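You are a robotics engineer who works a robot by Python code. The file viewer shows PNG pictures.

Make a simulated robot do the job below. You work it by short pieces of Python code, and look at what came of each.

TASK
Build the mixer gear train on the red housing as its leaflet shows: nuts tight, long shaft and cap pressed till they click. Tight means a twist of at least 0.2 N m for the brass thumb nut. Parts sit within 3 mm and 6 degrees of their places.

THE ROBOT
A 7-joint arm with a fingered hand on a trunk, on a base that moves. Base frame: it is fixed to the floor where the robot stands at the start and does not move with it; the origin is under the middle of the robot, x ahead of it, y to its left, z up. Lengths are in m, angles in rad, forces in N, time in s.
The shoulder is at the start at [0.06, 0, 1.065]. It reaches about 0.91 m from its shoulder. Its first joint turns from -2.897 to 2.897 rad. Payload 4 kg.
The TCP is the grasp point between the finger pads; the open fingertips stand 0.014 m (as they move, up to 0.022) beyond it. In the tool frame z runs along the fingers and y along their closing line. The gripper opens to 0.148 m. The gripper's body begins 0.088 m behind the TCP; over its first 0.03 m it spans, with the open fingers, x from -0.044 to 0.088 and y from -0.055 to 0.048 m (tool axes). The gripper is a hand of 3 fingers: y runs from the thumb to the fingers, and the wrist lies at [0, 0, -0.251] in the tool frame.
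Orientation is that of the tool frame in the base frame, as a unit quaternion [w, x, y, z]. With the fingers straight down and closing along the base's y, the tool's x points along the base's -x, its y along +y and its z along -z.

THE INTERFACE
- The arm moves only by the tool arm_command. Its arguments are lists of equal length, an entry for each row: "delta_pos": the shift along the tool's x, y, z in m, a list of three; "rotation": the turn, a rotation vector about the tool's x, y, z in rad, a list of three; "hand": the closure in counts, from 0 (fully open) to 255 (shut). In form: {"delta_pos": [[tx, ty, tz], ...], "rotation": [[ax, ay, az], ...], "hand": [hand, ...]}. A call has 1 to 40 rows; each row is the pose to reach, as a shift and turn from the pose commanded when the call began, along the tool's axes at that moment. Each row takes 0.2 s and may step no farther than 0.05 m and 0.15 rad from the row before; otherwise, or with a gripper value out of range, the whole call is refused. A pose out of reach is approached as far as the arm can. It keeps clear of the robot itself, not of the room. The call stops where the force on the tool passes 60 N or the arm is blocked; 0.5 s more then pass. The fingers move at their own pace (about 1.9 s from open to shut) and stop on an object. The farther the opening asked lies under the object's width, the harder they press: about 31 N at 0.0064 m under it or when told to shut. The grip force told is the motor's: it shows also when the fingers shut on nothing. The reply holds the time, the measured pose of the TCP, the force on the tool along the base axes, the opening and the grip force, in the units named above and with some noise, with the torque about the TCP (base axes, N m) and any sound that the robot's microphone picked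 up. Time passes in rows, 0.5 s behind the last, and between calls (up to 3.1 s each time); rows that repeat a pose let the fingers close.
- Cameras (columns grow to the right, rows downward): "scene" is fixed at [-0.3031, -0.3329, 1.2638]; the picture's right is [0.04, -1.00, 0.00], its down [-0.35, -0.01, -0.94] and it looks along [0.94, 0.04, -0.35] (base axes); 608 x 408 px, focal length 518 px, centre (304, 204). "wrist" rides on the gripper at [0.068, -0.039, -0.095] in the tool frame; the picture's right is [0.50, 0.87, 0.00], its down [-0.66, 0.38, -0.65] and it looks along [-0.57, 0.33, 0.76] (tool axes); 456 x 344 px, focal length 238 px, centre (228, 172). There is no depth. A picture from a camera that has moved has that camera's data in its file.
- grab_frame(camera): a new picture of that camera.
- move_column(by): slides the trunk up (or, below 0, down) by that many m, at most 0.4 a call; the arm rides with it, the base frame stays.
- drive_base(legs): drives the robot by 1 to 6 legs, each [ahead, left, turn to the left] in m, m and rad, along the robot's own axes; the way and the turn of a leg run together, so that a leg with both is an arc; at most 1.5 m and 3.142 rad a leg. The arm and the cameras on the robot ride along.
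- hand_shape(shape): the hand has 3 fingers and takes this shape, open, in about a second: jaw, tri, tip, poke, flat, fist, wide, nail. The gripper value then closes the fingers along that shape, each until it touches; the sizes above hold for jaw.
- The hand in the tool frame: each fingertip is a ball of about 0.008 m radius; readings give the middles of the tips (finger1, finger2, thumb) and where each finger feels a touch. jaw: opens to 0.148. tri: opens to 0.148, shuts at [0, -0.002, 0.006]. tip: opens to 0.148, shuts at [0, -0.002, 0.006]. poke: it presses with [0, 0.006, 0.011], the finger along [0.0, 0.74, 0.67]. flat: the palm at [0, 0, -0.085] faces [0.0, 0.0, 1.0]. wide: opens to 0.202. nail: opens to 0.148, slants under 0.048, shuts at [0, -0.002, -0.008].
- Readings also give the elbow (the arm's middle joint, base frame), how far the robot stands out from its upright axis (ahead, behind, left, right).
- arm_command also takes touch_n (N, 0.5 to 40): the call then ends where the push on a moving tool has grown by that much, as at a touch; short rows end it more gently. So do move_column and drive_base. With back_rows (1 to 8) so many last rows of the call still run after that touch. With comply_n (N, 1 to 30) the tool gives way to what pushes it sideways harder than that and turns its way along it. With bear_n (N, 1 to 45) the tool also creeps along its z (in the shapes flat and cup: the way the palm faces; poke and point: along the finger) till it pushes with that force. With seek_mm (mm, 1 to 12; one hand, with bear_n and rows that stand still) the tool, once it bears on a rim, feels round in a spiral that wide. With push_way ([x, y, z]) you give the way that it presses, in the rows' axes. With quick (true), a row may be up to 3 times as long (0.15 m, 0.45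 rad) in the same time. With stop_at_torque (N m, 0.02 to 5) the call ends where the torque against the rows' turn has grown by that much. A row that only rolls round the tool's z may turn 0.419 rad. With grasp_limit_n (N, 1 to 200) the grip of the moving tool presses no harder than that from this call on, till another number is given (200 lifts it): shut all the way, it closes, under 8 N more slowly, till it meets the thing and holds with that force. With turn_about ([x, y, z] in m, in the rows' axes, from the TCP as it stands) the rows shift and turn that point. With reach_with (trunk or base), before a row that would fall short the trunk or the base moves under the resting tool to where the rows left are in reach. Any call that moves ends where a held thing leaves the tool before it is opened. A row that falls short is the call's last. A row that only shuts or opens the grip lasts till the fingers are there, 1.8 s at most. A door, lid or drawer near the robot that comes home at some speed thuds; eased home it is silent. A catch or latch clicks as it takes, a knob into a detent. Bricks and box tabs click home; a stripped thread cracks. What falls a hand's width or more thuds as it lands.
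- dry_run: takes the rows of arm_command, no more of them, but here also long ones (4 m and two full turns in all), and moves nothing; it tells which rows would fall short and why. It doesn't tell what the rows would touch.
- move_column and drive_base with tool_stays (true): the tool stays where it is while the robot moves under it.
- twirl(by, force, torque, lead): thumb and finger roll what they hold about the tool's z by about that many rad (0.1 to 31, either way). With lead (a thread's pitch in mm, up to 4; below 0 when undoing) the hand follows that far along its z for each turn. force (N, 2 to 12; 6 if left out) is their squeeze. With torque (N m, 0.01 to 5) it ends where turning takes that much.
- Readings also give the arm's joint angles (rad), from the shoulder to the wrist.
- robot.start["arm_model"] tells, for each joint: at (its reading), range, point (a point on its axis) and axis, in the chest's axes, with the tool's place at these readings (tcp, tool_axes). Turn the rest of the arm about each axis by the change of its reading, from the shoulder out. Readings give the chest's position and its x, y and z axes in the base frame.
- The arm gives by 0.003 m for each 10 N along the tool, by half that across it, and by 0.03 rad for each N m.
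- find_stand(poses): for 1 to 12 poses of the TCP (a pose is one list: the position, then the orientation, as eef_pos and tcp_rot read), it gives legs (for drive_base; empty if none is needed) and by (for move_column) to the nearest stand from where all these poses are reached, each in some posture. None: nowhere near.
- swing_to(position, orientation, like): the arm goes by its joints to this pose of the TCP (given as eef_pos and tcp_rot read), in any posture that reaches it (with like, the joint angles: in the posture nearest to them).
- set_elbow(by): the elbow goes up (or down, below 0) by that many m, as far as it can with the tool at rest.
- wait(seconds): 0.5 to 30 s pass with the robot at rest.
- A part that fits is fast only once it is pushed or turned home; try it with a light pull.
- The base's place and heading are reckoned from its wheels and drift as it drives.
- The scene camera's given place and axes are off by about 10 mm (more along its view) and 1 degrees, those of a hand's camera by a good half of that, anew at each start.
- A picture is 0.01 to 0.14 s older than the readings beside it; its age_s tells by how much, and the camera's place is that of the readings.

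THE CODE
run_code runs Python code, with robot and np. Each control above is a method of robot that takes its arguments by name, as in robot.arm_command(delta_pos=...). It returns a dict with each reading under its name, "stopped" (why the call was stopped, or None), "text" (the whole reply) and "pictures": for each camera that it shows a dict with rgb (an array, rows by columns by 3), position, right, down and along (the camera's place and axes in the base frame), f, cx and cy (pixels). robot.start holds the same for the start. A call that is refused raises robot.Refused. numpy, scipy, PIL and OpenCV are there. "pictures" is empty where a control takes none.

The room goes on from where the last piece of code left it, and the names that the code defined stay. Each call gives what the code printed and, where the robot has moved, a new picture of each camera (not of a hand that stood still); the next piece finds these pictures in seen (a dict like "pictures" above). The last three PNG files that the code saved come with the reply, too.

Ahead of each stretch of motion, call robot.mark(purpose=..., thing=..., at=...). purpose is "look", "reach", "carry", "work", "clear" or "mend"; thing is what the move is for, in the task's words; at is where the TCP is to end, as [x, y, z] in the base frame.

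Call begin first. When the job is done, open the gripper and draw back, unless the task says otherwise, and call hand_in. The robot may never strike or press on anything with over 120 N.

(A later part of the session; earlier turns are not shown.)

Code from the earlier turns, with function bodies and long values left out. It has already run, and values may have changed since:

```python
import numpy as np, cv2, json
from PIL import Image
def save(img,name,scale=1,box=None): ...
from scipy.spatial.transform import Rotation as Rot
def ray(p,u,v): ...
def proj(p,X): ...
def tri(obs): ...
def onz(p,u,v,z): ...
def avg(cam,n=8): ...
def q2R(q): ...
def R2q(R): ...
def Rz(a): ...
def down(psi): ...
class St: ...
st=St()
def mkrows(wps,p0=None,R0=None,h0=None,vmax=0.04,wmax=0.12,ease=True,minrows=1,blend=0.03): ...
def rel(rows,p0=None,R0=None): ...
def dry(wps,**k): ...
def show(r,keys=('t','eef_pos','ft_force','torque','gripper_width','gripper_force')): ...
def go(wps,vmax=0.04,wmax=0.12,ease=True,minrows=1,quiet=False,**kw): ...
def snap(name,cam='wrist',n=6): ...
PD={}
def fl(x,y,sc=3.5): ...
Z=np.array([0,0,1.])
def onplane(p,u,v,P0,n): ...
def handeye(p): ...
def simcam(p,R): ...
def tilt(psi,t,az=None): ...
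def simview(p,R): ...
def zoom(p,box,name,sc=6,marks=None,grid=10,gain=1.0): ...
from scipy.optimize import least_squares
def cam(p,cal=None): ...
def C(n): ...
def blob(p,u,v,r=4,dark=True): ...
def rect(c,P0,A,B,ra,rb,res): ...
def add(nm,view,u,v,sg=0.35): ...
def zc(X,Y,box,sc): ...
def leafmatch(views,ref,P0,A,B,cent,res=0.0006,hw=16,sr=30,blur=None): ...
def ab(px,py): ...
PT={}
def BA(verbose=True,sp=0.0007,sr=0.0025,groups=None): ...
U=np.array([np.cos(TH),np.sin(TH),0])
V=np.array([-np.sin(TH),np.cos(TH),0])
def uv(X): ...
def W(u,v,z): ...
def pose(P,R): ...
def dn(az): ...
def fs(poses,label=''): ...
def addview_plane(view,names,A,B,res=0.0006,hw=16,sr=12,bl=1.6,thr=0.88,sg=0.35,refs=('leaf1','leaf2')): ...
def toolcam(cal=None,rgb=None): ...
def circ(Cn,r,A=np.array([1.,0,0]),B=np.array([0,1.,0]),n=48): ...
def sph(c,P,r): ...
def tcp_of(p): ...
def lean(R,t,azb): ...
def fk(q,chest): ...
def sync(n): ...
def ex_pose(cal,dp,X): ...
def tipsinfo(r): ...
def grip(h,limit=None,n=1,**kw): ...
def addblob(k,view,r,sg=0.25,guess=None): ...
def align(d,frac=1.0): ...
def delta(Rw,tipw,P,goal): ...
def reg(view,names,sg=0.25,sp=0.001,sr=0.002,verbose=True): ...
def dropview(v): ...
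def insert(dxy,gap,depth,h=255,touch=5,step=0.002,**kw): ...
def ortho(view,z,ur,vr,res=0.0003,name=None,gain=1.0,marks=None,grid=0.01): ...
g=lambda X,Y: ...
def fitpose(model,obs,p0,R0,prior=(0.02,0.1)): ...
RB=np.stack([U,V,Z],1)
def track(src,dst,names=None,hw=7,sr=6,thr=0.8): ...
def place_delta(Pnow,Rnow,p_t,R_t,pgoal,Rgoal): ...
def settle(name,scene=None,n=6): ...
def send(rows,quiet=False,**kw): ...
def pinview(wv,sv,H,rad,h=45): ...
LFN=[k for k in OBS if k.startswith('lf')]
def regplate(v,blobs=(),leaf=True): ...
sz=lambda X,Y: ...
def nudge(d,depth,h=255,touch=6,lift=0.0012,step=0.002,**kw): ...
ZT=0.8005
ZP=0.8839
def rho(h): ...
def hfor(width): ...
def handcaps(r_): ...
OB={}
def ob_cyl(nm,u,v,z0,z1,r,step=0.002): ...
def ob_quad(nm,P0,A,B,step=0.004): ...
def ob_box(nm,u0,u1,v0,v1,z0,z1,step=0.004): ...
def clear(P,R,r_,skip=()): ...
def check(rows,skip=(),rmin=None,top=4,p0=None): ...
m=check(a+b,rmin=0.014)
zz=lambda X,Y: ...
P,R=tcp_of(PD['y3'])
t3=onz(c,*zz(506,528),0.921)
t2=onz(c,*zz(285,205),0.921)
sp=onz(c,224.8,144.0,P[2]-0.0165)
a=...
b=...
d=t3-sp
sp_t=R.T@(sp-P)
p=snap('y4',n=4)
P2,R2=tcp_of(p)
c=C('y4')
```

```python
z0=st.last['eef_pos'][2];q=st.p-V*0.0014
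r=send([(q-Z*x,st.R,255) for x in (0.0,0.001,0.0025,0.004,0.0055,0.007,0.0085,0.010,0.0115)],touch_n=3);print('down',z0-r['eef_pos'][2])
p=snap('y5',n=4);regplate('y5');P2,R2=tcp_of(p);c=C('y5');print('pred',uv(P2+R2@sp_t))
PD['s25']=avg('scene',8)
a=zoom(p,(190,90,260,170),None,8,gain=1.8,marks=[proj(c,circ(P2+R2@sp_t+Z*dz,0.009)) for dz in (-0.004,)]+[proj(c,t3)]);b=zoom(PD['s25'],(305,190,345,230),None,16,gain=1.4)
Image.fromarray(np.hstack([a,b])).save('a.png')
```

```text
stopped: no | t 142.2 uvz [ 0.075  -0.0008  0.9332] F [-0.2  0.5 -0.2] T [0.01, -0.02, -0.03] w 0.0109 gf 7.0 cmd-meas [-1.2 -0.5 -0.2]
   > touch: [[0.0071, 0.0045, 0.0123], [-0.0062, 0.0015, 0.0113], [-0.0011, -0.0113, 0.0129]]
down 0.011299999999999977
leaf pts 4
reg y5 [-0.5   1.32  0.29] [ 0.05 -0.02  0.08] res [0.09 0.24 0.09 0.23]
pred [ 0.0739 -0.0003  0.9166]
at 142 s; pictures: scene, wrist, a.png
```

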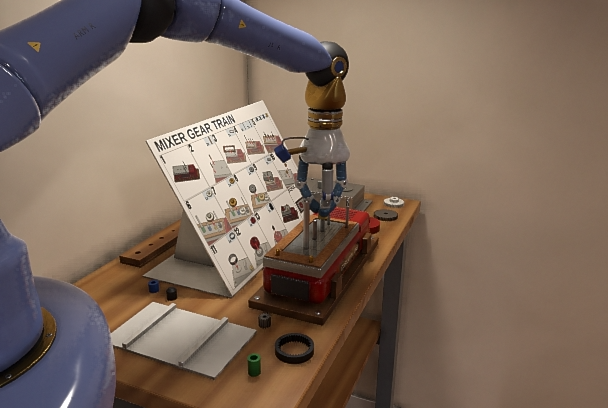

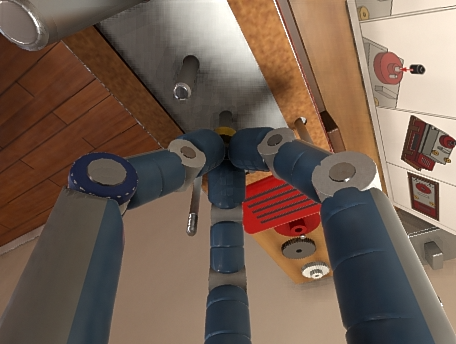

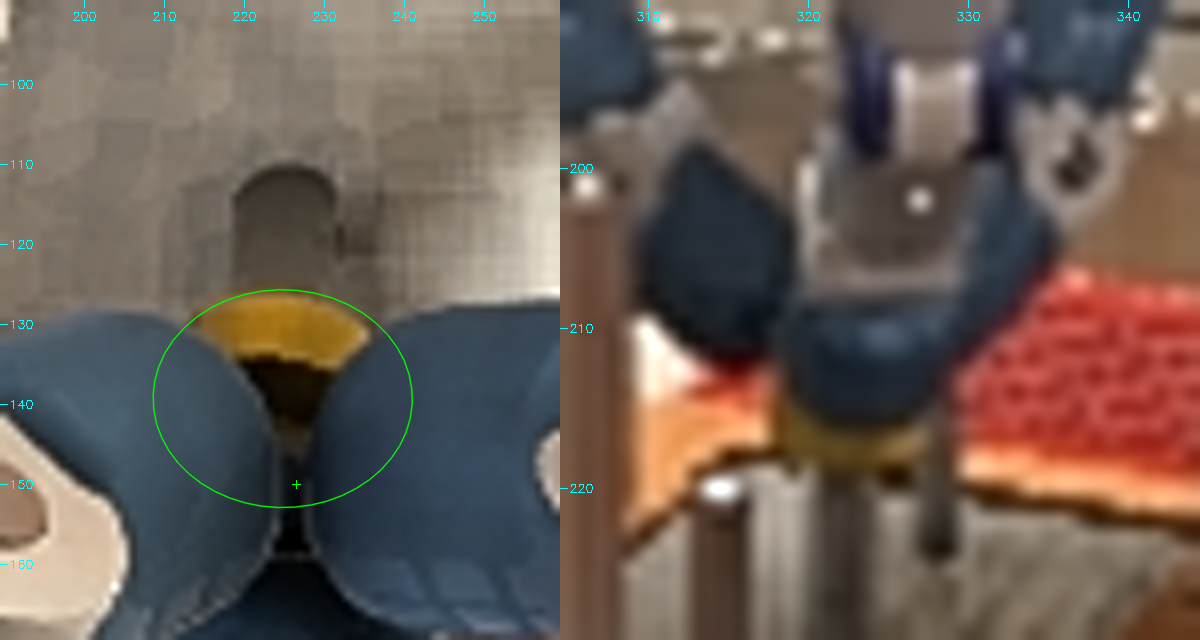

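```python
z0=st.last['eef_pos'][2];q=st.p+U*0.0005
r=send([(q-Z*x,st.R,255) for x in np.arange(0.003,0.0275,0.004)],touch_n=3);print('down',z0-r['eef_pos'][2])
robot.mark(purpose='clear',thing='yellow spacer',at=W(0.075,0,0.97).tolist())
r=send([(st.p,st.R,208)],quiet=True)
B=PT['blue']*[1,1,0];RBl=lean(dn(-30),6,0)
ob_cyl('yellow',0.075,0,ZP,ZP+0.008,0.009)
robot.mark(purpose='reach',thing='blue spacer',at=(B+Z*0.817).tolist())
rows=mkrows([(W(0.075,0,0.965),None,205),(W(0.03,0.03,1.0),None),(W(-0.08,0.08,1.0),None),(W(-0.16,0.18,0.93),RBl),(W(-0.15,0.24,0.86),None),(B+Z*0.842-U*0.003,None,200)],vmax=0.035)
m=check(rows,top=6);print(robot.dry_run(**rel(rows))['text'].split('\n')[0])
assert m>0.002
r=send(rows)
p=settle('b1','s26');c=C('b1')
a=zoom(p,(140,40,320,200),None,4,marks=[proj(c,PT[k]) for k in ['blue','captop']],gain=1.6);b=zoom(PD['s26'],(280,185,360,265),None,8,gain=1.2)
Image.fromarray(np.hstack([a,b])).save('a.png')
```

```text
stopped: stopped in row 3: the force on the tool changed by as much a | t 143.3 uvz [ 0.0748 -0.      0.9314] F [0.7 0.1 2. ] T [-0.02, 0.01, 0.0] w 0.011 gf 8.1 cmd-meas [ -0.5  -1.3 -25.4]
   > touch: [[0.0072, 0.0051, 0.0121], [-0.0078, 0.0017, 0.0125], [-0.001, -0.0083, 0.0111]]
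down 0.0018000000000000238
  clear mm: [('studF', np.float64(12.3), 'f2tip', 0), ('shL', np.float64(14.7), 'thtip', 2), ('leafback', np.float64(15.9), 'f2lobe', 15), ('studR', np.float64(16.1), 'f1tip', 0), ('leaflet', np.float64(18.0), 'wrist', 15), ('blue', np.float64(18.2), 'thtip', 15)]
every row is in reach
stopped: no | t 147.8 uvz [-0.1102  0.2455  0.8418] F [0.3 0.6 1. ] T [-0.02, 0.0, 0.02] w 0.0316 gf 0.1 cmd-meas [-1.9  1.6  0.2]
at 148 s; pictures: scene, wrist, a.png
```

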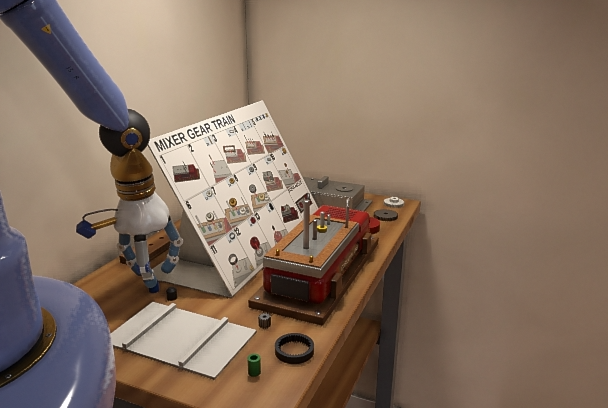

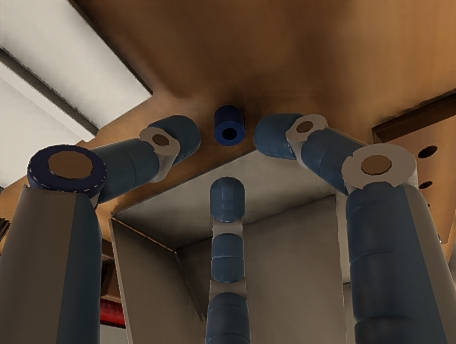

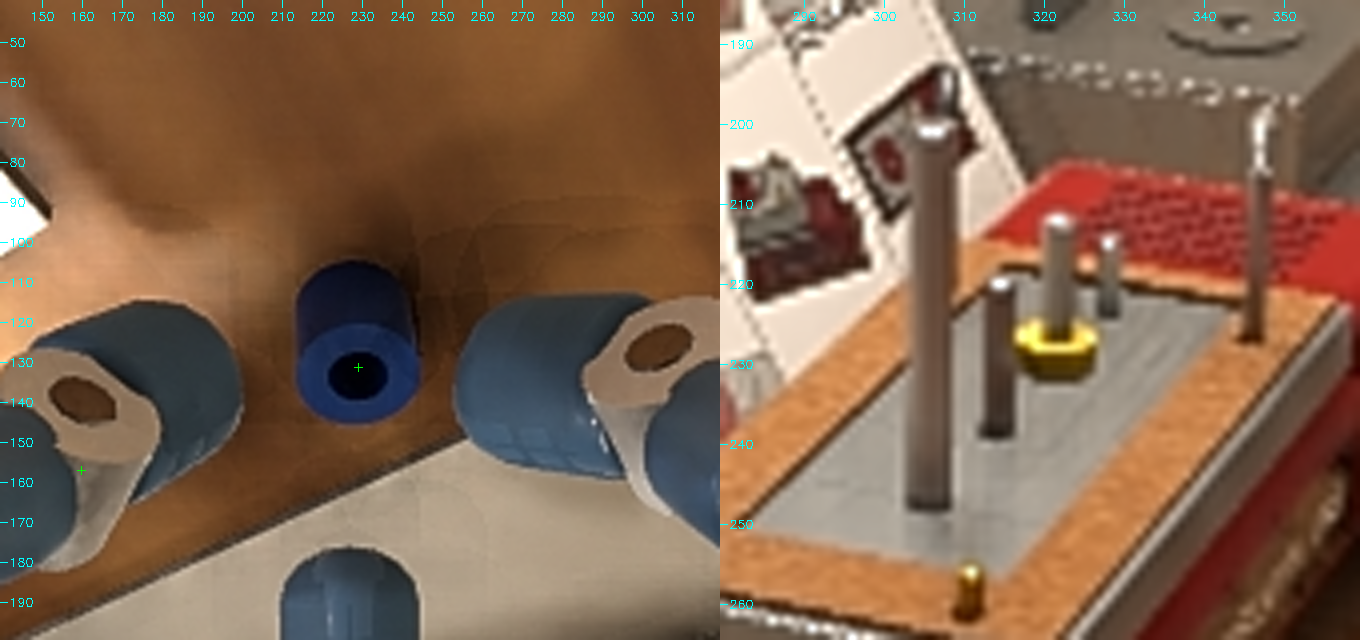

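```python
add('blue','b1',*zc(358,375,(140,40),4),0.3);reg('b1',None);sync('b1');print(uv(st.p))
G=B+Z*0.8178-U*0.0006
r=go([(st.p+(G-st.p)*[0.9,0.9,0.4],None,202),(st.p+(G-st.p)*[0.9,0.9,1],None,204)],vmax=0.007,touch_n=3)
r=grip(255,10,n=2)
assert r['gripper_force']>5
OB.pop('blue')
robot.mark(purpose='carry',thing='blue spacer',at=W(0.037,0,0.903).tolist())
a=mkrows([(st.p+Z*0.02,None,255)],vmax=0.01,ease=False)
b=mkrows([(W(-0.15,0.24,0.865),None,255),(W(-0.16,0.18,0.93),None),(W(-0.08,0.085,1.0),None),(W(0.0,0.04,1.005),None),(W(0.037,0,0.995),None),(W(0.037,0,0.965),None)],p0=a[-1][0],vmax=0.035)
m=check(a+b,rmin=0.014);print(robot.dry_run(**rel(a+b))['text'].split('\n')[0])
assert m>0.001
r=send(a+b)
p=settle('b2','s27');regplate('b2');c=C('b2')
a=zoom(p,(180,80,280,190),None,7,marks=[proj(c,t2),proj(c,t3)],gain=1.8);b=zoom(PD['s27'],(292,180,340,235),None,14,gain=1.4)
Image.fromarray(np.hstack([a,b])).save('a.png')
```

```text
reg b1 [-0.5   0.63 -0.74] [ 0.02  0.04 -0.01] res [0.08]
[-0.1107  0.2447  0.8419]
stopped: stopped in row 5: the force on the tool changed by as much a | t 150.3 uvz [-0.1098  0.2486  0.8172] F [0.1 0.4 0.6] T [0.01, 0.02, 0.01] w 0.031 gf 0.0 cmd-meas [ 0.1 -1.8  0.6]
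   > touch: [-, -, [0.0057, -0.0242, 0.0148]]
stopped: no | t 151.6 uvz [-0.1099  0.2486  0.8171] F [-0.   0.1  0.6] T [0.0, 0.01, 0.01] w 0.014 gf 7.0 cmd-meas [0.1 0.  0.1]
   > mean force: [0.04, 0.07, 0.22]
   > touch: [[0.0055, 0.0032, 0.0068], [-0.0086, 0.0033, 0.0054], [-0.0013, -0.0106, 0.0063]]
   tips [[0.0108, 0.0062, 0.0048], [-0.0134, 0.0088, 0.0058], [-0.0007, -0.0147, 0.0058]] mean mm [-1.1  0.1  5.5]
  clear mm: [('shL', np.float64(5.2), 'thmid', 17), ('leafback', np.float64(15.7), 'wrist', 2), ('tray', np.float64(15.8), 'thmid', 0), ('leaflet', np.float64(15.8), 'wrist', 2)]
every row is in reach
stopped: no | t 155.7 uvz [ 0.038  -0.0024  0.9652] F [-0.3  0.3 -0.1] T [0.03, -0.02, 0.01] w 0.014 gf 7.1 cmd-meas [-1.   2.4 -0.2]
   > touch: [[0.0051, 0.0036, 0.0059], [-0.0089, 0.003, 0.0063], [-0.0006, -0.0101, 0.0064]]
leaf pts 6
reg b2 [-0.71  0.67  0.09] [0.09 0.   0.04] res [0.17 0.03 0.13 0.07 0.04 0.13]
at 156 s; pictures: scene, wrist, a.png
```

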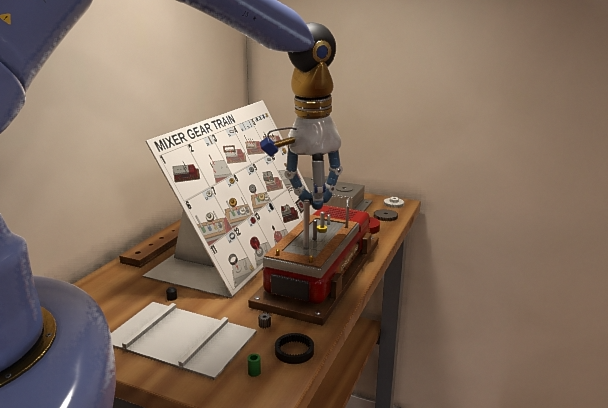

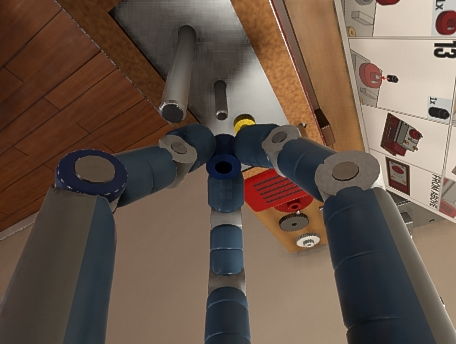

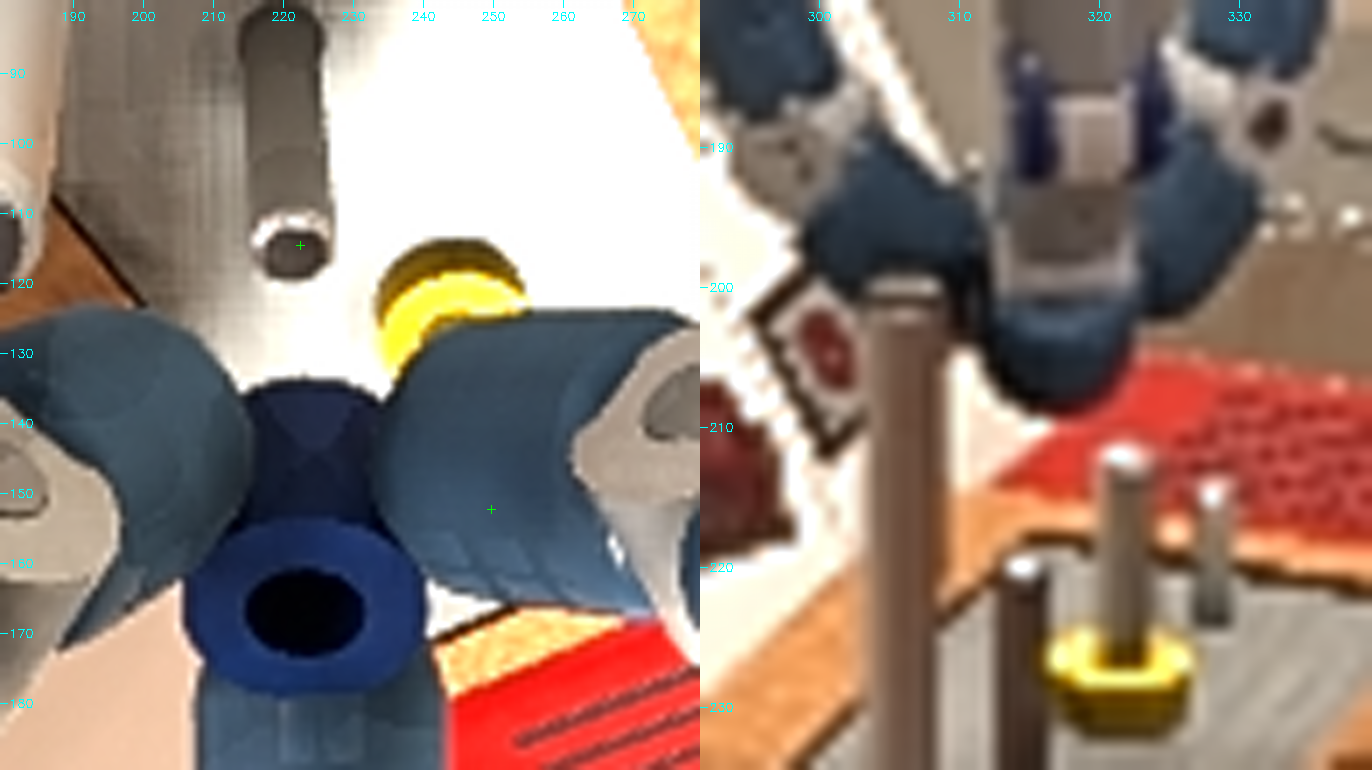

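```python
def fitcyl(view,edges,P0,prior_t=0.05,prior_p=0.01,extra=None,zfix=None):
    """edges: (depth below top along axis, radius, [(u,v)...]); returns top centre and axis (up)"""
    c=C(view)
    def f(x):
        R=Rot.from_rotvec([x[3],x[4],0]).as_matrix();out=[]
        for dz,rr,pts in edges:
            q=proj(c,circ(P0+x[:3]-R[:,2]*dz,rr,R[:,0],R[:,1],n=720));ctr=q.mean(0)
            for pt in pts:
                d=np.linalg.norm(q-pt,axis=1);i=d.argmin();t=q[(i+1)%719]-q[i-1];n=np.array([t[1],-t[0]])/np.linalg.norm(t);out.append((np.array(pt)-q[i])@n/0.3)
        out=np.r_[out,x[:3]/prior_p,x[3:]/prior_t]
        if zfix is not None: out=np.r_[out,(P0[2]+x[2]-zfix[0])/zfix[1]]
        return out
    so=least_squares(f,np.zeros(5),x_scale=0.001,diff_step=None,jac='3-point');R=Rot.from_rotvec([so.x[3],so.x[4],0]).as_matrix()
    sd=np.sqrt(np.diag(np.linalg.inv(so.jac.T@so.jac)))
    print('fit: top',uv(P0+so.x[:3]),'axis tilt deg (u,v)',np.degrees(RB.T@R[:,2])[:2].round(1),'rms px',round(float(np.sqrt(np.mean(so.fun[:-5-(zfix is not None)]**2))*0.3),2),'sd mm',(sd[:3]*1e3).round(1),'deg',np.degrees(sd[3:]).round(1))
    return P0+so.x[:3],R[:,2]
zz=lambda X,Y: zc(X,Y,(180,80),7)
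add('sh2top','b2',*zz(294,251),0.4);PT['sh2top']=t2;PT['sh3top']=t3;reg('b2',None)
P,R=tcp_of(PD['b2'])
top,ax=fitcyl('b2',[(0,0.009,[zz(183,607),zz(429,607),zz(306,517),zz(306,693)]),(0,0.0044,[zz(246,612),zz(364,612),zz(305,569),zz(305,656)]),(0.016,0.009,[zz(313,379),zz(255,397),zz(375,395)])],P+Z*-0.001,zfix=(P[2]-0.0012,0.0007))
bot=top-ax*0.016;t2=onz(C('b2'),*zz(294,251),0.921);print('tcp',uv(P),'bot',uv(bot),'t2',uv(t2),'touch',uv(P+R@np.array(st.last['touch']).mean(0)))
def hover(bot,P,R,goal,Rw=np.eye(3),gain=0.9,**k):
    p1,R1=delta(Rw,bot,P,goal);d=p1-st.p;d[:2]*=gain
    st.part_t=R.T@(bot-P)
    return go([(st.p+d*[1,1,0.6],R1),(st.p+d,R1)],vmax=0.01,wmax=0.04,**k)
r=hover(bot,P,R,t2+Z*0.003)
p=settle('b3');regplate('b3');P2,R2=tcp_of(p);bot=P2+R2@st.part_t;print('bot',uv(bot));c=C('b3')
zoom(p,(180,80,280,190),'a.png',5,marks=[proj(c,circ(t2-Z*0.037,0.0044)),proj(c,circ(bot,0.009))],gain=1.5);
```

```text
reg b2 [-0.51  1.04 -0.49] [ 0.09 -0.05 -0.03] res [0.06 0.08 0.09 0.07 0.03 0.14 0.4 ]
fit: top [ 0.0404 -0.0033  0.9624] axis tilt deg (u,v) [-4.4 -4.8] rms px 0.25 sd mm [0.3 0.3 0.4] deg [1.  1.1]
tcp [ 0.0386 -0.0005  0.9646] bot [ 0.0416 -0.002   0.9465] t2 [ 0.0377 -0.0007  0.921 ] touch [ 0.0386 -0.0025  0.9587]
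stopped: no | t 157.2 uvz [0.0351 0.0013 0.9427] F [-0.3  0.1  0. ] T [0.01, 0.03, 0.02] w 0.0148 gf 6.6 cmd-meas [-1.5 -0.2 -0.2]
   > touch: [[0.0058, 0.0031, 0.0047], [-0.009, 0.003, 0.0058], [-0.0009, -0.0096, 0.005]]
leaf pts 5
reg b3 [-0.39  1.74  0.24] [0.03 0.04 0.07] res [0.1  0.16 0.22 0.04 0.3 ]
bot [ 0.0381 -0.0013  0.9237]
at 158 s; pictures: scene, wrist, a.png
```

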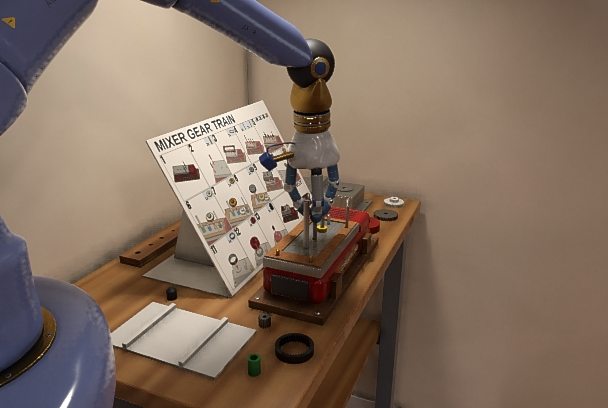

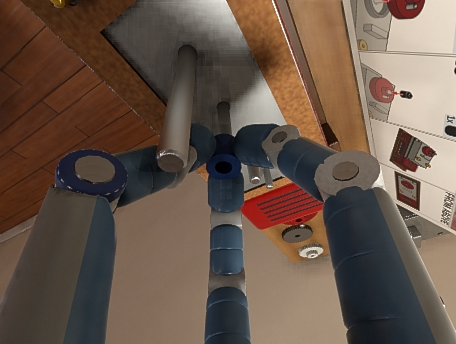

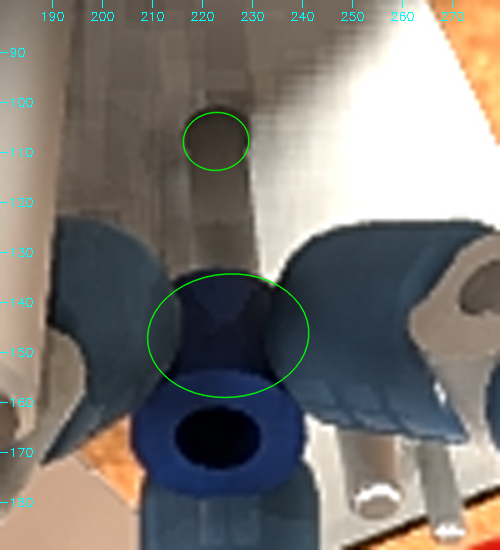

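```python
ax_t=R.T@ax
Rw=align(-(R2@ax_t),0.85)
p1,R1=delta(Rw,bot,P2,t2+Z*0.0025)
check([(P2+p1-st.p-Z*d,R1,255) for d in (0,0.02,0.038)],rmin=0.0145,skip=('sh2','housing'))
r=go([(p1,R1)],vmax=0.005,wmax=0.035)
p=settle('b4');regplate('b4');P2,R2=tcp_of(p);bot=P2+R2@st.part_t;print('bot',uv(bot),'t2',uv(t2));c=C('b4')
zoom(p,(180,80,280,190),'a.png',5,marks=[proj(c,circ(PT['hole2'],0.0044)),proj(c,circ(bot,0.009))],gain=1.5);
```

```text
clear mm: [('shL', np.float64(0.4), 'thprox', 2), ('sh3', np.float64(4.1), 'f2mid', 2), ('yellow', np.float64(7.4), 'f2tip', 2), ('studF', np.float64(15.9), 'f2prox', 2)]
stopped: no | t 159.0 uvz [0.0345 0.0029 0.9408] F [ 0.3  0.  -1. ] T [0.01, 0.01, -0.01] w 0.0141 gf 7.9 cmd-meas [-0.1  0.1  1.4]
   > touch: [[0.0054, 0.0031, 0.0067], [-0.0096, 0.0033, 0.0057], [-0.001, -0.0101, 0.0061]]
leaf pts 5
reg b4 [-0.81  0.76  0.46] [0.02 0.03 0.02] res [0.19 0.43 0.23 0.13 0.12]
bot [ 0.0368 -0.      0.923 ] t2 [ 0.0377 -0.0007  0.921 ]
at 159 s; pictures: scene, wrist, a.png
```

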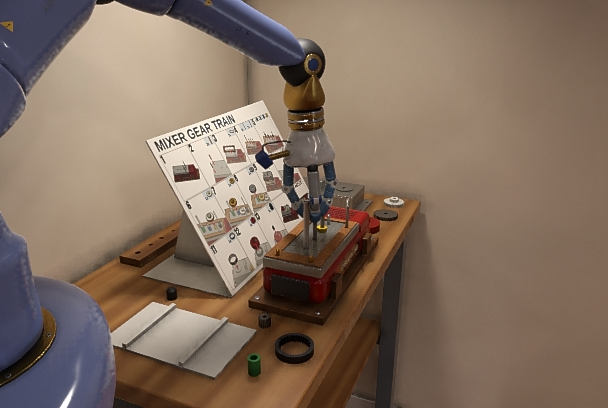

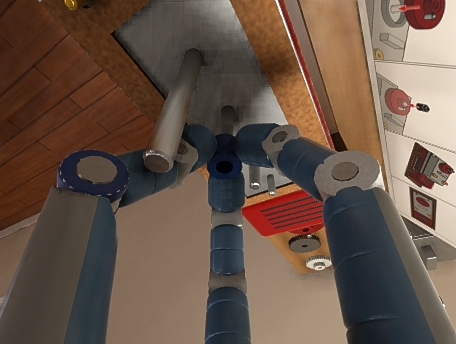

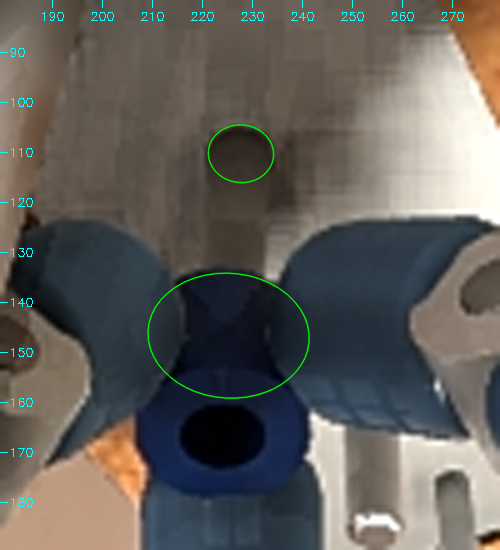

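```python
d=t2-bot;z0=st.last['eef_pos'][2];q=st.p+d*[0.8,0.8,0]
r=send([(q-Z*x,st.R,255) for x in np.r_[0.0,0.0015,0.003,0.005,0.007,0.010,np.arange(0.014,0.0345,0.004)]],touch_n=3.5);print('down',z0-r['eef_pos'][2])
p=snap('b5',n=3);zoom(p,(150,80,310,200),'a.png',4,gain=1.6);
```

```text
stopped: stopped in row 6: the force on the tool changed by as much a | t 161.1 uvz [0.034  0.0019 0.9379] F [-1.4 -0.1  1. ] T [0.0, -0.04, 0.0] w 0.0136 gf 9.5 cmd-meas [  1.2   0.6 -29.7]
   > touch: [[0.0059, 0.0025, 0.0055], [-0.0089, 0.0033, 0.0061], [-0.0012, -0.0099, 0.0067]]
down 0.0029000000000000137
at 161 s; pictures: scene, wrist, a.png
```

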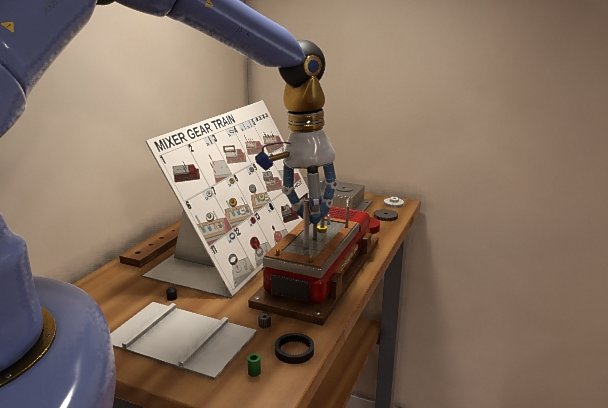

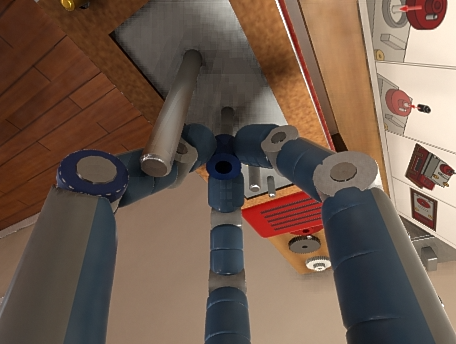

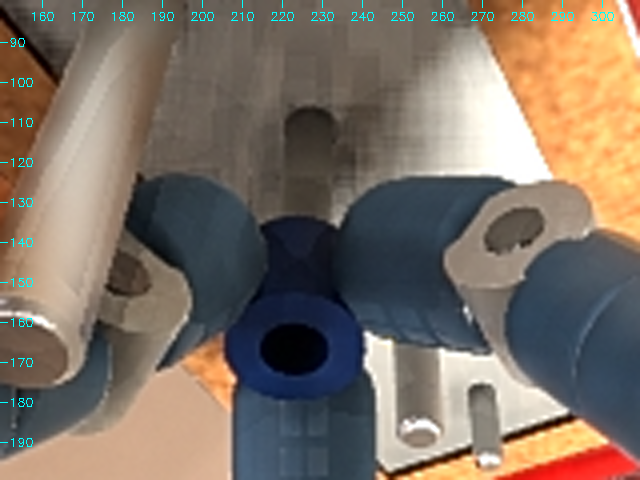

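```python
zz=lambda X,Y: zc(X,Y,(150,80),4)
print(track('b4','b5',LFN))
add('hole2','b5',*zz(309,129),0.4);add('sh3top','b5',*zz(420,435),0.7);add('mott','b5',*zz(488,461),1.0)
reg('b5',None);P2,R2=tcp_of(PD['b5']);c=C('b5');print('bot',uv(P2+R2@st.part_t),'t2',uv(t2),'tcp',uv(P2))
PD['s28']=avg('scene',10)
a=zoom(PD['b5'],(200,95,255,185),None,9,gain=2.5,marks=[proj(c,circ(PT['hole2'],0.0044))]);b=zoom(PD['s28'],(298,200,328,245),None,18,gain=1.6,marks=[proj(C('s1'),circ(P2+R2@st.part_t,0.009)),proj(C('s1'),t2)])
Image.fromarray(np.hstack([a,b])).save('a.png')
```

```text
5
reg b5 [-1.27  0.15 -0.66] [ 0.05 -0.01 -0.03] res [0.31 0.4  0.68 0.26 0.19 0.52 1.44 0.99]
bot [ 0.037  -0.      0.9204] t2 [ 0.0377 -0.0007  0.921 ] tcp [0.0351 0.0027 0.9384]
at 161 s; pictures: a.png
```

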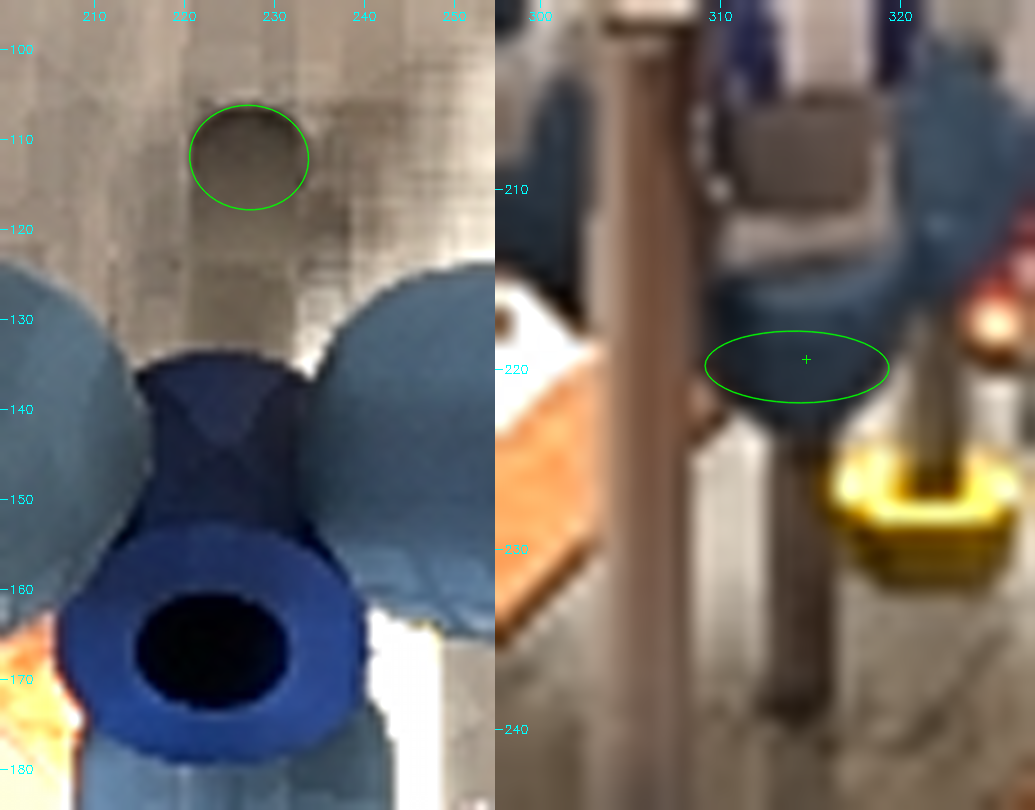

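```python
print(proj(c,t2),proj(c,P2+R2@st.part_t),proj(c,PT['hole2']+Z*0.02))
z0=st.last['eef_pos'][2]
pw=(st.R.T@(-Z)).tolist()
r=send([(st.p,st.R,255)]*3,bear_n=5,seek_mm=2.5,push_way=pw);print('down',z0-r['eef_pos'][2])
p=snap('b6',n=3);zoom(p,(150,80,310,200),'a.png',4,gain=1.6);
```

```text
[224.6542 149.2026] [225.0978 147.14  ] [225.9944 129.8089]
stopped: stopped in row 3: it sank and bears again, or is held from t | t 168.2 uvz [0.0368 0.0018 0.9008] F [-0.8  0.   2.6] T [-0.02, 0.0, 0.02] w 0.0144 gf 9.4 cmd-meas [-2.8  0.  37.1]
   > mean force: [0.02, -0.09, 0.91]
   > touch: [[0.0063, 0.0028, 0.0058], [-0.009, 0.0031, 0.0058], [-0.0006, -0.01, 0.0045]]
   > the tool went since the first touch: [0.0009, -0.0005, -0.0379]
down 0.03709999999999991
at 168 s; pictures: scene, wrist, a.png
```

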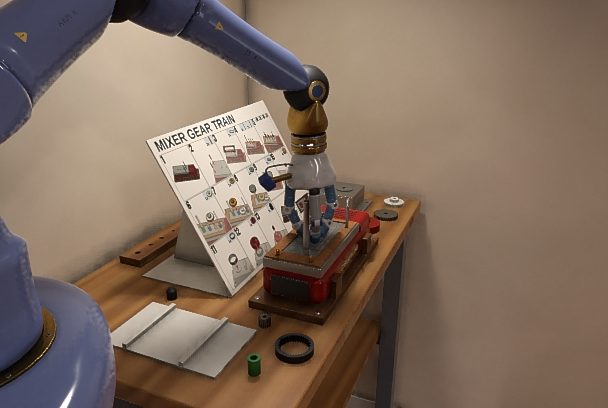

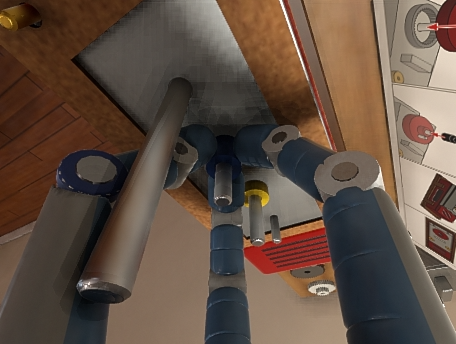

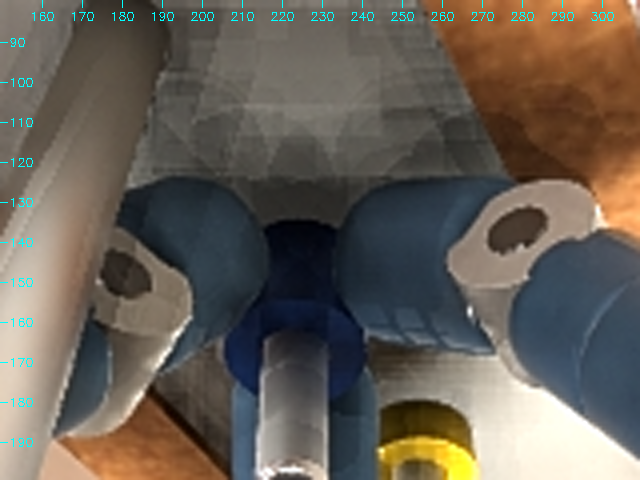

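```python
robot.mark(purpose='clear',thing='blue spacer',at=(st.p+Z*0.09).tolist())
r=send([(st.p+Z*0.0005,st.R,210)],quiet=True)
ob_cyl('blue',0.037,0,ZP,ZP+0.016,0.009)
N=PT['pinion']*[1,1,0];RN=dn(-60)
robot.mark(purpose='reach',thing='pinion',at=(N+Z*0.817).tolist())
rows=mkrows([(st.p+Z*0.04,None,210),(st.p+Z*0.095,None,205),(W(-0.05,0.012,0.995),dn(-45)),(N+Z*0.95-U*0.005,RN,195),(N+Z*0.84,None,195)],vmax=0.033)
m=check(rows,top=5,skip=('sh2',));print(robot.dry_run(**rel(rows))['text'].split('\n')[0])
check([(N+Z*0.817,RN,195)],skip=('pinion',))
assert m>0.0
r=send(rows)
p=settle('n1','s29');c=C('n1')
a=zoom(p,(140,40,320,200),None,4,marks=[proj(c,PT[k]) for k in ['pinion','screw2']],gain=1.4);b=zoom(PD['s29'],(280,185,360,265),None,8,gain=1.2)
Image.fromarray(np.hstack([a,b])).save('a.png')
```

```text
clear mm: [('shL', np.float64(3.7), 'thtip', 2), ('sh3', np.float64(4.0), 'f2tip', 0), ('blue', np.float64(10.9), 'thtip', 0), ('studF', np.float64(16.6), 'f2prox', 0), ('yellow', np.float64(16.9), 'f2tip', 0)]
every row is in reach
  clear mm: [('tray', np.float64(-0.8), 'thtip', 0), ('hbase', np.float64(5.0), 'f2tip', 0), ('housing', np.float64(20.6), 'f2prox', 0), ('ring', np.float64(34.6), 'thtip', 0)]
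stopped: no | t 172.4 uvz [-0.1254  0.0193  0.8366] F [ 0.2 -0.5 -0.3] T [-0.03, 0.01, 0.0] w 0.0348 gf 0.1 cmd-meas [ 0.2 -0.6  3.4]
at 173 s; pictures: scene, wrist, a.png
```

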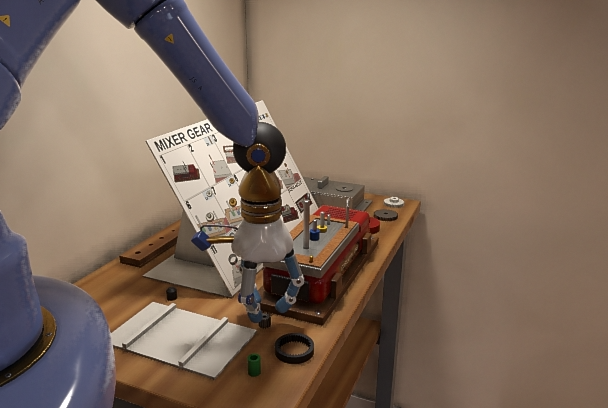

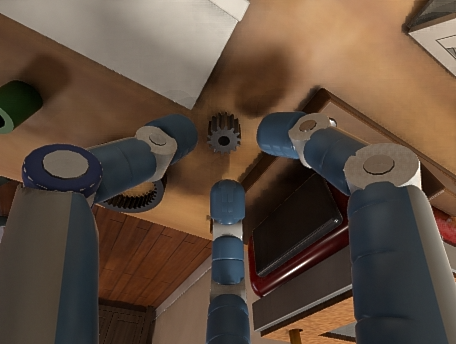

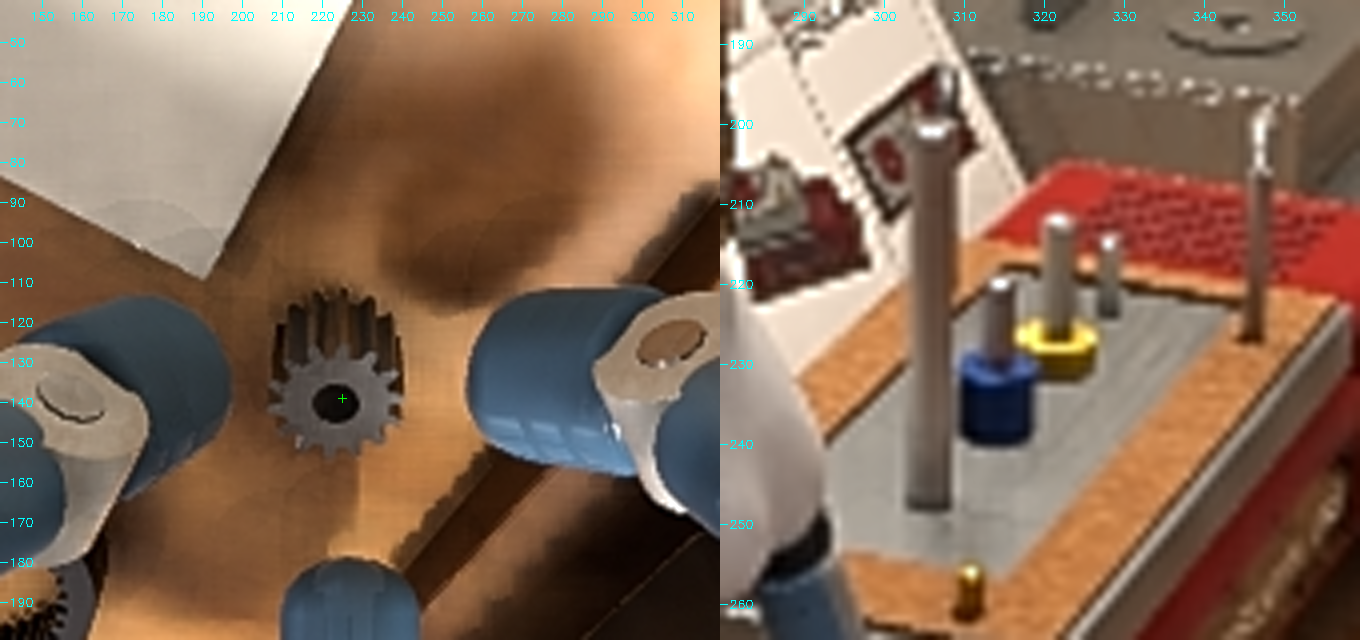

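```python
add('pinion','n1',*zc(336,403,(140,40),4),0.3);reg('n1',None);sync('n1');print(uv(st.p))
tcn=uv(onz(C('n1'),*zc(205,278,(140,40),4),0.8035));print('tray corner',tcn)
ob_box('tray',-0.268,tcn[0],tcn[1],0.23,ZT,0.8035,0.002)
for az in (-60,-52,-45): print(az,end='');check([(N+Z*0.817,dn(az),204)],skip=('pinion',))
```

```text
reg n1 [ 0.53  0.83 -0.27] [ 0.   -0.03  0.02] res [0.07]
[-0.1239  0.0194  0.8374]
tray corner [-0.1479  0.0211  0.8035]
-60  clear mm: [('tray', np.float64(-0.2), 'thtip', 0), ('hbase', np.float64(5.7), 'f1mid', 0), ('housing', np.float64(21.1), 'f2prox', 0), ('ring', np.float64(35.1), 'thtip', 0)]
-52  clear mm: [('tray', np.float64(1.1), 'thtip', 0), ('hbase', np.float64(2.5), 'f2mid', 0), ('housing', np.float64(14.7), 'f2prox', 0), ('dB', np.float64(30.8), 'f2prox', 0)]
-45  clear mm: [('hbase', np.float64(0.0), 'f2tip', 0), ('tray', np.float64(3.0), 'thtip', 0), ('housing', np.float64(9.7), 'f2prox', 0), ('ring', np.float64(26.7), 'thmid', 0)]
at 173 s; pictures: none, as the robot has not moved
```

```python
G=N+Z*0.8176;RN=dn(-52)
r=go([(st.p+(G-st.p)*[0.9,0.9,0.35],RN,205),(st.p+(G-st.p)*[0.9,0.9,1],None,205)],vmax=0.007,wmax=0.1,touch_n=3)
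r=grip(255,12,n=2)
assert r['gripper_force']>5
OB.pop('pinion')
robot.mark(purpose='carry',thing='pinion',at=W(0.1098,0,0.902).tolist())
a=mkrows([(st.p+Z*0.02,None,255)],vmax=0.01,ease=False)
b=mkrows([(W(-0.125,0.02,0.92),None,255),(W(-0.07,0.02,1.0),dn(-35)),(W(0.03,0.01,1.005),dn(-12)),(W(0.109,0,0.985),dn(0)),(W(0.109,0,0.947),None)],p0=a[-1][0],vmax=0.035)
m=check(a[1:]+b,rmin=0.015);print(robot.dry_run(**rel(a+b))['text'].split('\n')[0])
assert m>0.001
r=send(a+b)
p=settle('n2','s30');regplate('n2');c=C('n2')
a=zoom(p,(140,20,320,200),None,6,marks=[proj(c,PT[k]) for k in ['motb','mott','sh3top','studRb','studFb']],gain=1.5)
Image.fromarray(a).save('a.png')
```

```text
stopped: no | t 174.4 uvz [-0.1279  0.0196  0.8191] F [0.3 0.3 0.2] T [0.02, -0.01, -0.03] w 0.0281 gf 0.1 cmd-meas [ 2.8 -0.8 -1.5]
stopped: no | t 175.8 uvz [-0.1279  0.0195  0.8191] F [0.1 0.8 0.5] T [-0.01, -0.01, -0.01] w 0.0106 gf 11.8 cmd-meas [ 2.8 -0.7 -1.5]
   > mean force: [-0.22, -0.03, 0.31]
   > touch: [[0.0075, 0.0032, 0.0059], [-0.0066, 0.0051, 0.0059], [0.0005, -0.0074, 0.0054]]
   tips [[0.0129, 0.0054, 0.0059], [-0.0117, 0.007, 0.0053], [-0.0005, -0.0122, 0.0059]] mean mm [0.2 0.1 5.7]
  clear mm: [('studR', np.float64(5.6), 'f1mid', 15), ('studF', np.float64(5.7), 'thmid', 15), ('hbase', np.float64(12.6), 'f2tip', 0), ('tray', np.float64(14.2), 'thtip', 0)]
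every row is in reach
stopped: no | t 179.7 uvz [0.1072 0.0014 0.9477] F [-0.1  0.4 -0.5] T [0.01, 0.01, -0.03] w 0.0107 gf 11.6 cmd-meas [ 1.8 -1.4 -0.7]
   > touch: [[0.008, 0.0048, 0.0054], [-0.0066, 0.0049, 0.0054], [0.0005, -0.0059, 0.0048]]
leaf pts 3
reg n2 [-1.05  1.74  0.74] [0.03 0.01 0.02] res [0.07 0.03 0.02]
at 180 s; pictures: scene, wrist, a.png
```

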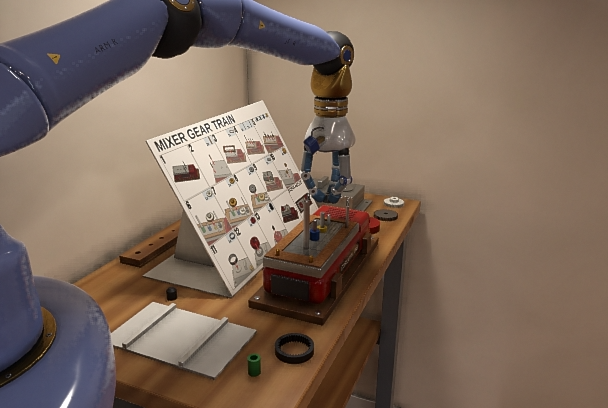

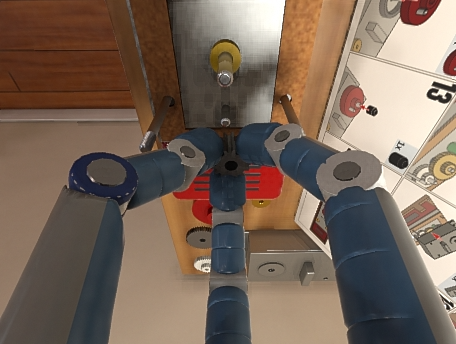

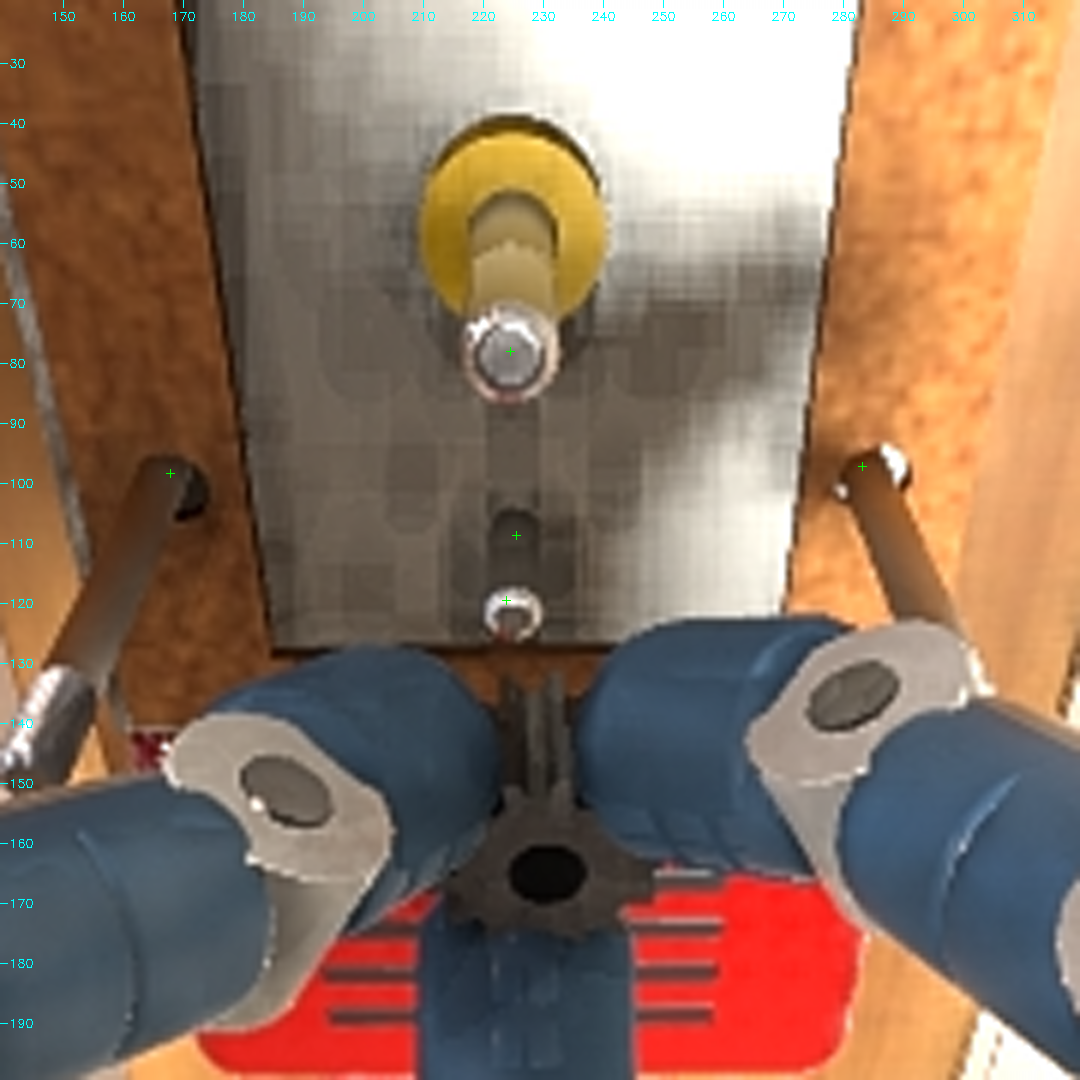

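```python
zz=lambda X,Y: zc(X,Y,(140,20),6)
add('motb','n2',*zz(514,534),0.5);add('studRb','n2',*zz(862,470),0.8);add('studFb','n2',*zz(168,477),0.8);reg('n2',None);c=C('n2')
P,R=tcp_of(PD['n2'])
mt=onplane(c,*zz(513,618),PT['motb'],U);print('motor top',uv(mt),'tcp',uv(P))
top,ax=fitcyl('n2',[(0,0.0034,[zz(510,873),zz(586,873),zz(548,844),zz(548,903)]),(0,0.0098,[zz(549,785),zz(514,788),zz(655,880),zz(575,943),zz(533,942)]),(0.016,0.0098,[zz(552,672),zz(510,675)])],P-Z*0.002,zfix=(P[2]-0.0027,0.0007),prior_t=0.04)
bot=top-ax*0.016;print('bot',uv(bot))
r=hover(bot,P,R,mt+Z*0.003)
p=settle('n3');print(track('n2','n3',LFN));addblob('motb','n3',1.5) if False else None
c=C('n3');zoom(p,(140,20,320,200),'a.png',5,marks=[proj(c,PT[k]) for k in ['motb','sh3top','studRb','studFb']],gain=1.5);
```

```text
reg n2 [-1.09  1.83  0.6 ] [ 0.04 -0.01 -0.  ] res [0.03 0.05 0.04 0.68 0.59 0.27]
motor top [ 0.1099 -0.0001  0.9028] tcp [0.1086 0.0008 0.9472]
fit: top [0.1121 0.003  0.9422] axis tilt deg (u,v) [4.1 0.4] rms px 0.45 sd mm [0.3 0.1 0.4] deg [1.7 0.7]
bot [0.111  0.0028 0.9262]
stopped: no | t 181.3 uvz [ 0.1078 -0.0033  0.9276] F [-0.3 -0.1  0.4] T [-0.03, 0.02, -0.01] w 0.0106 gf 12.3 cmd-meas [ 0.1  0.6 -1. ]
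   > touch: [[0.0065, 0.0047, 0.0059], [-0.0076, 0.0063, 0.0067], [-0.0003, -0.006, 0.005]]
3
at 182 s; pictures: scene, wrist, a.png
```

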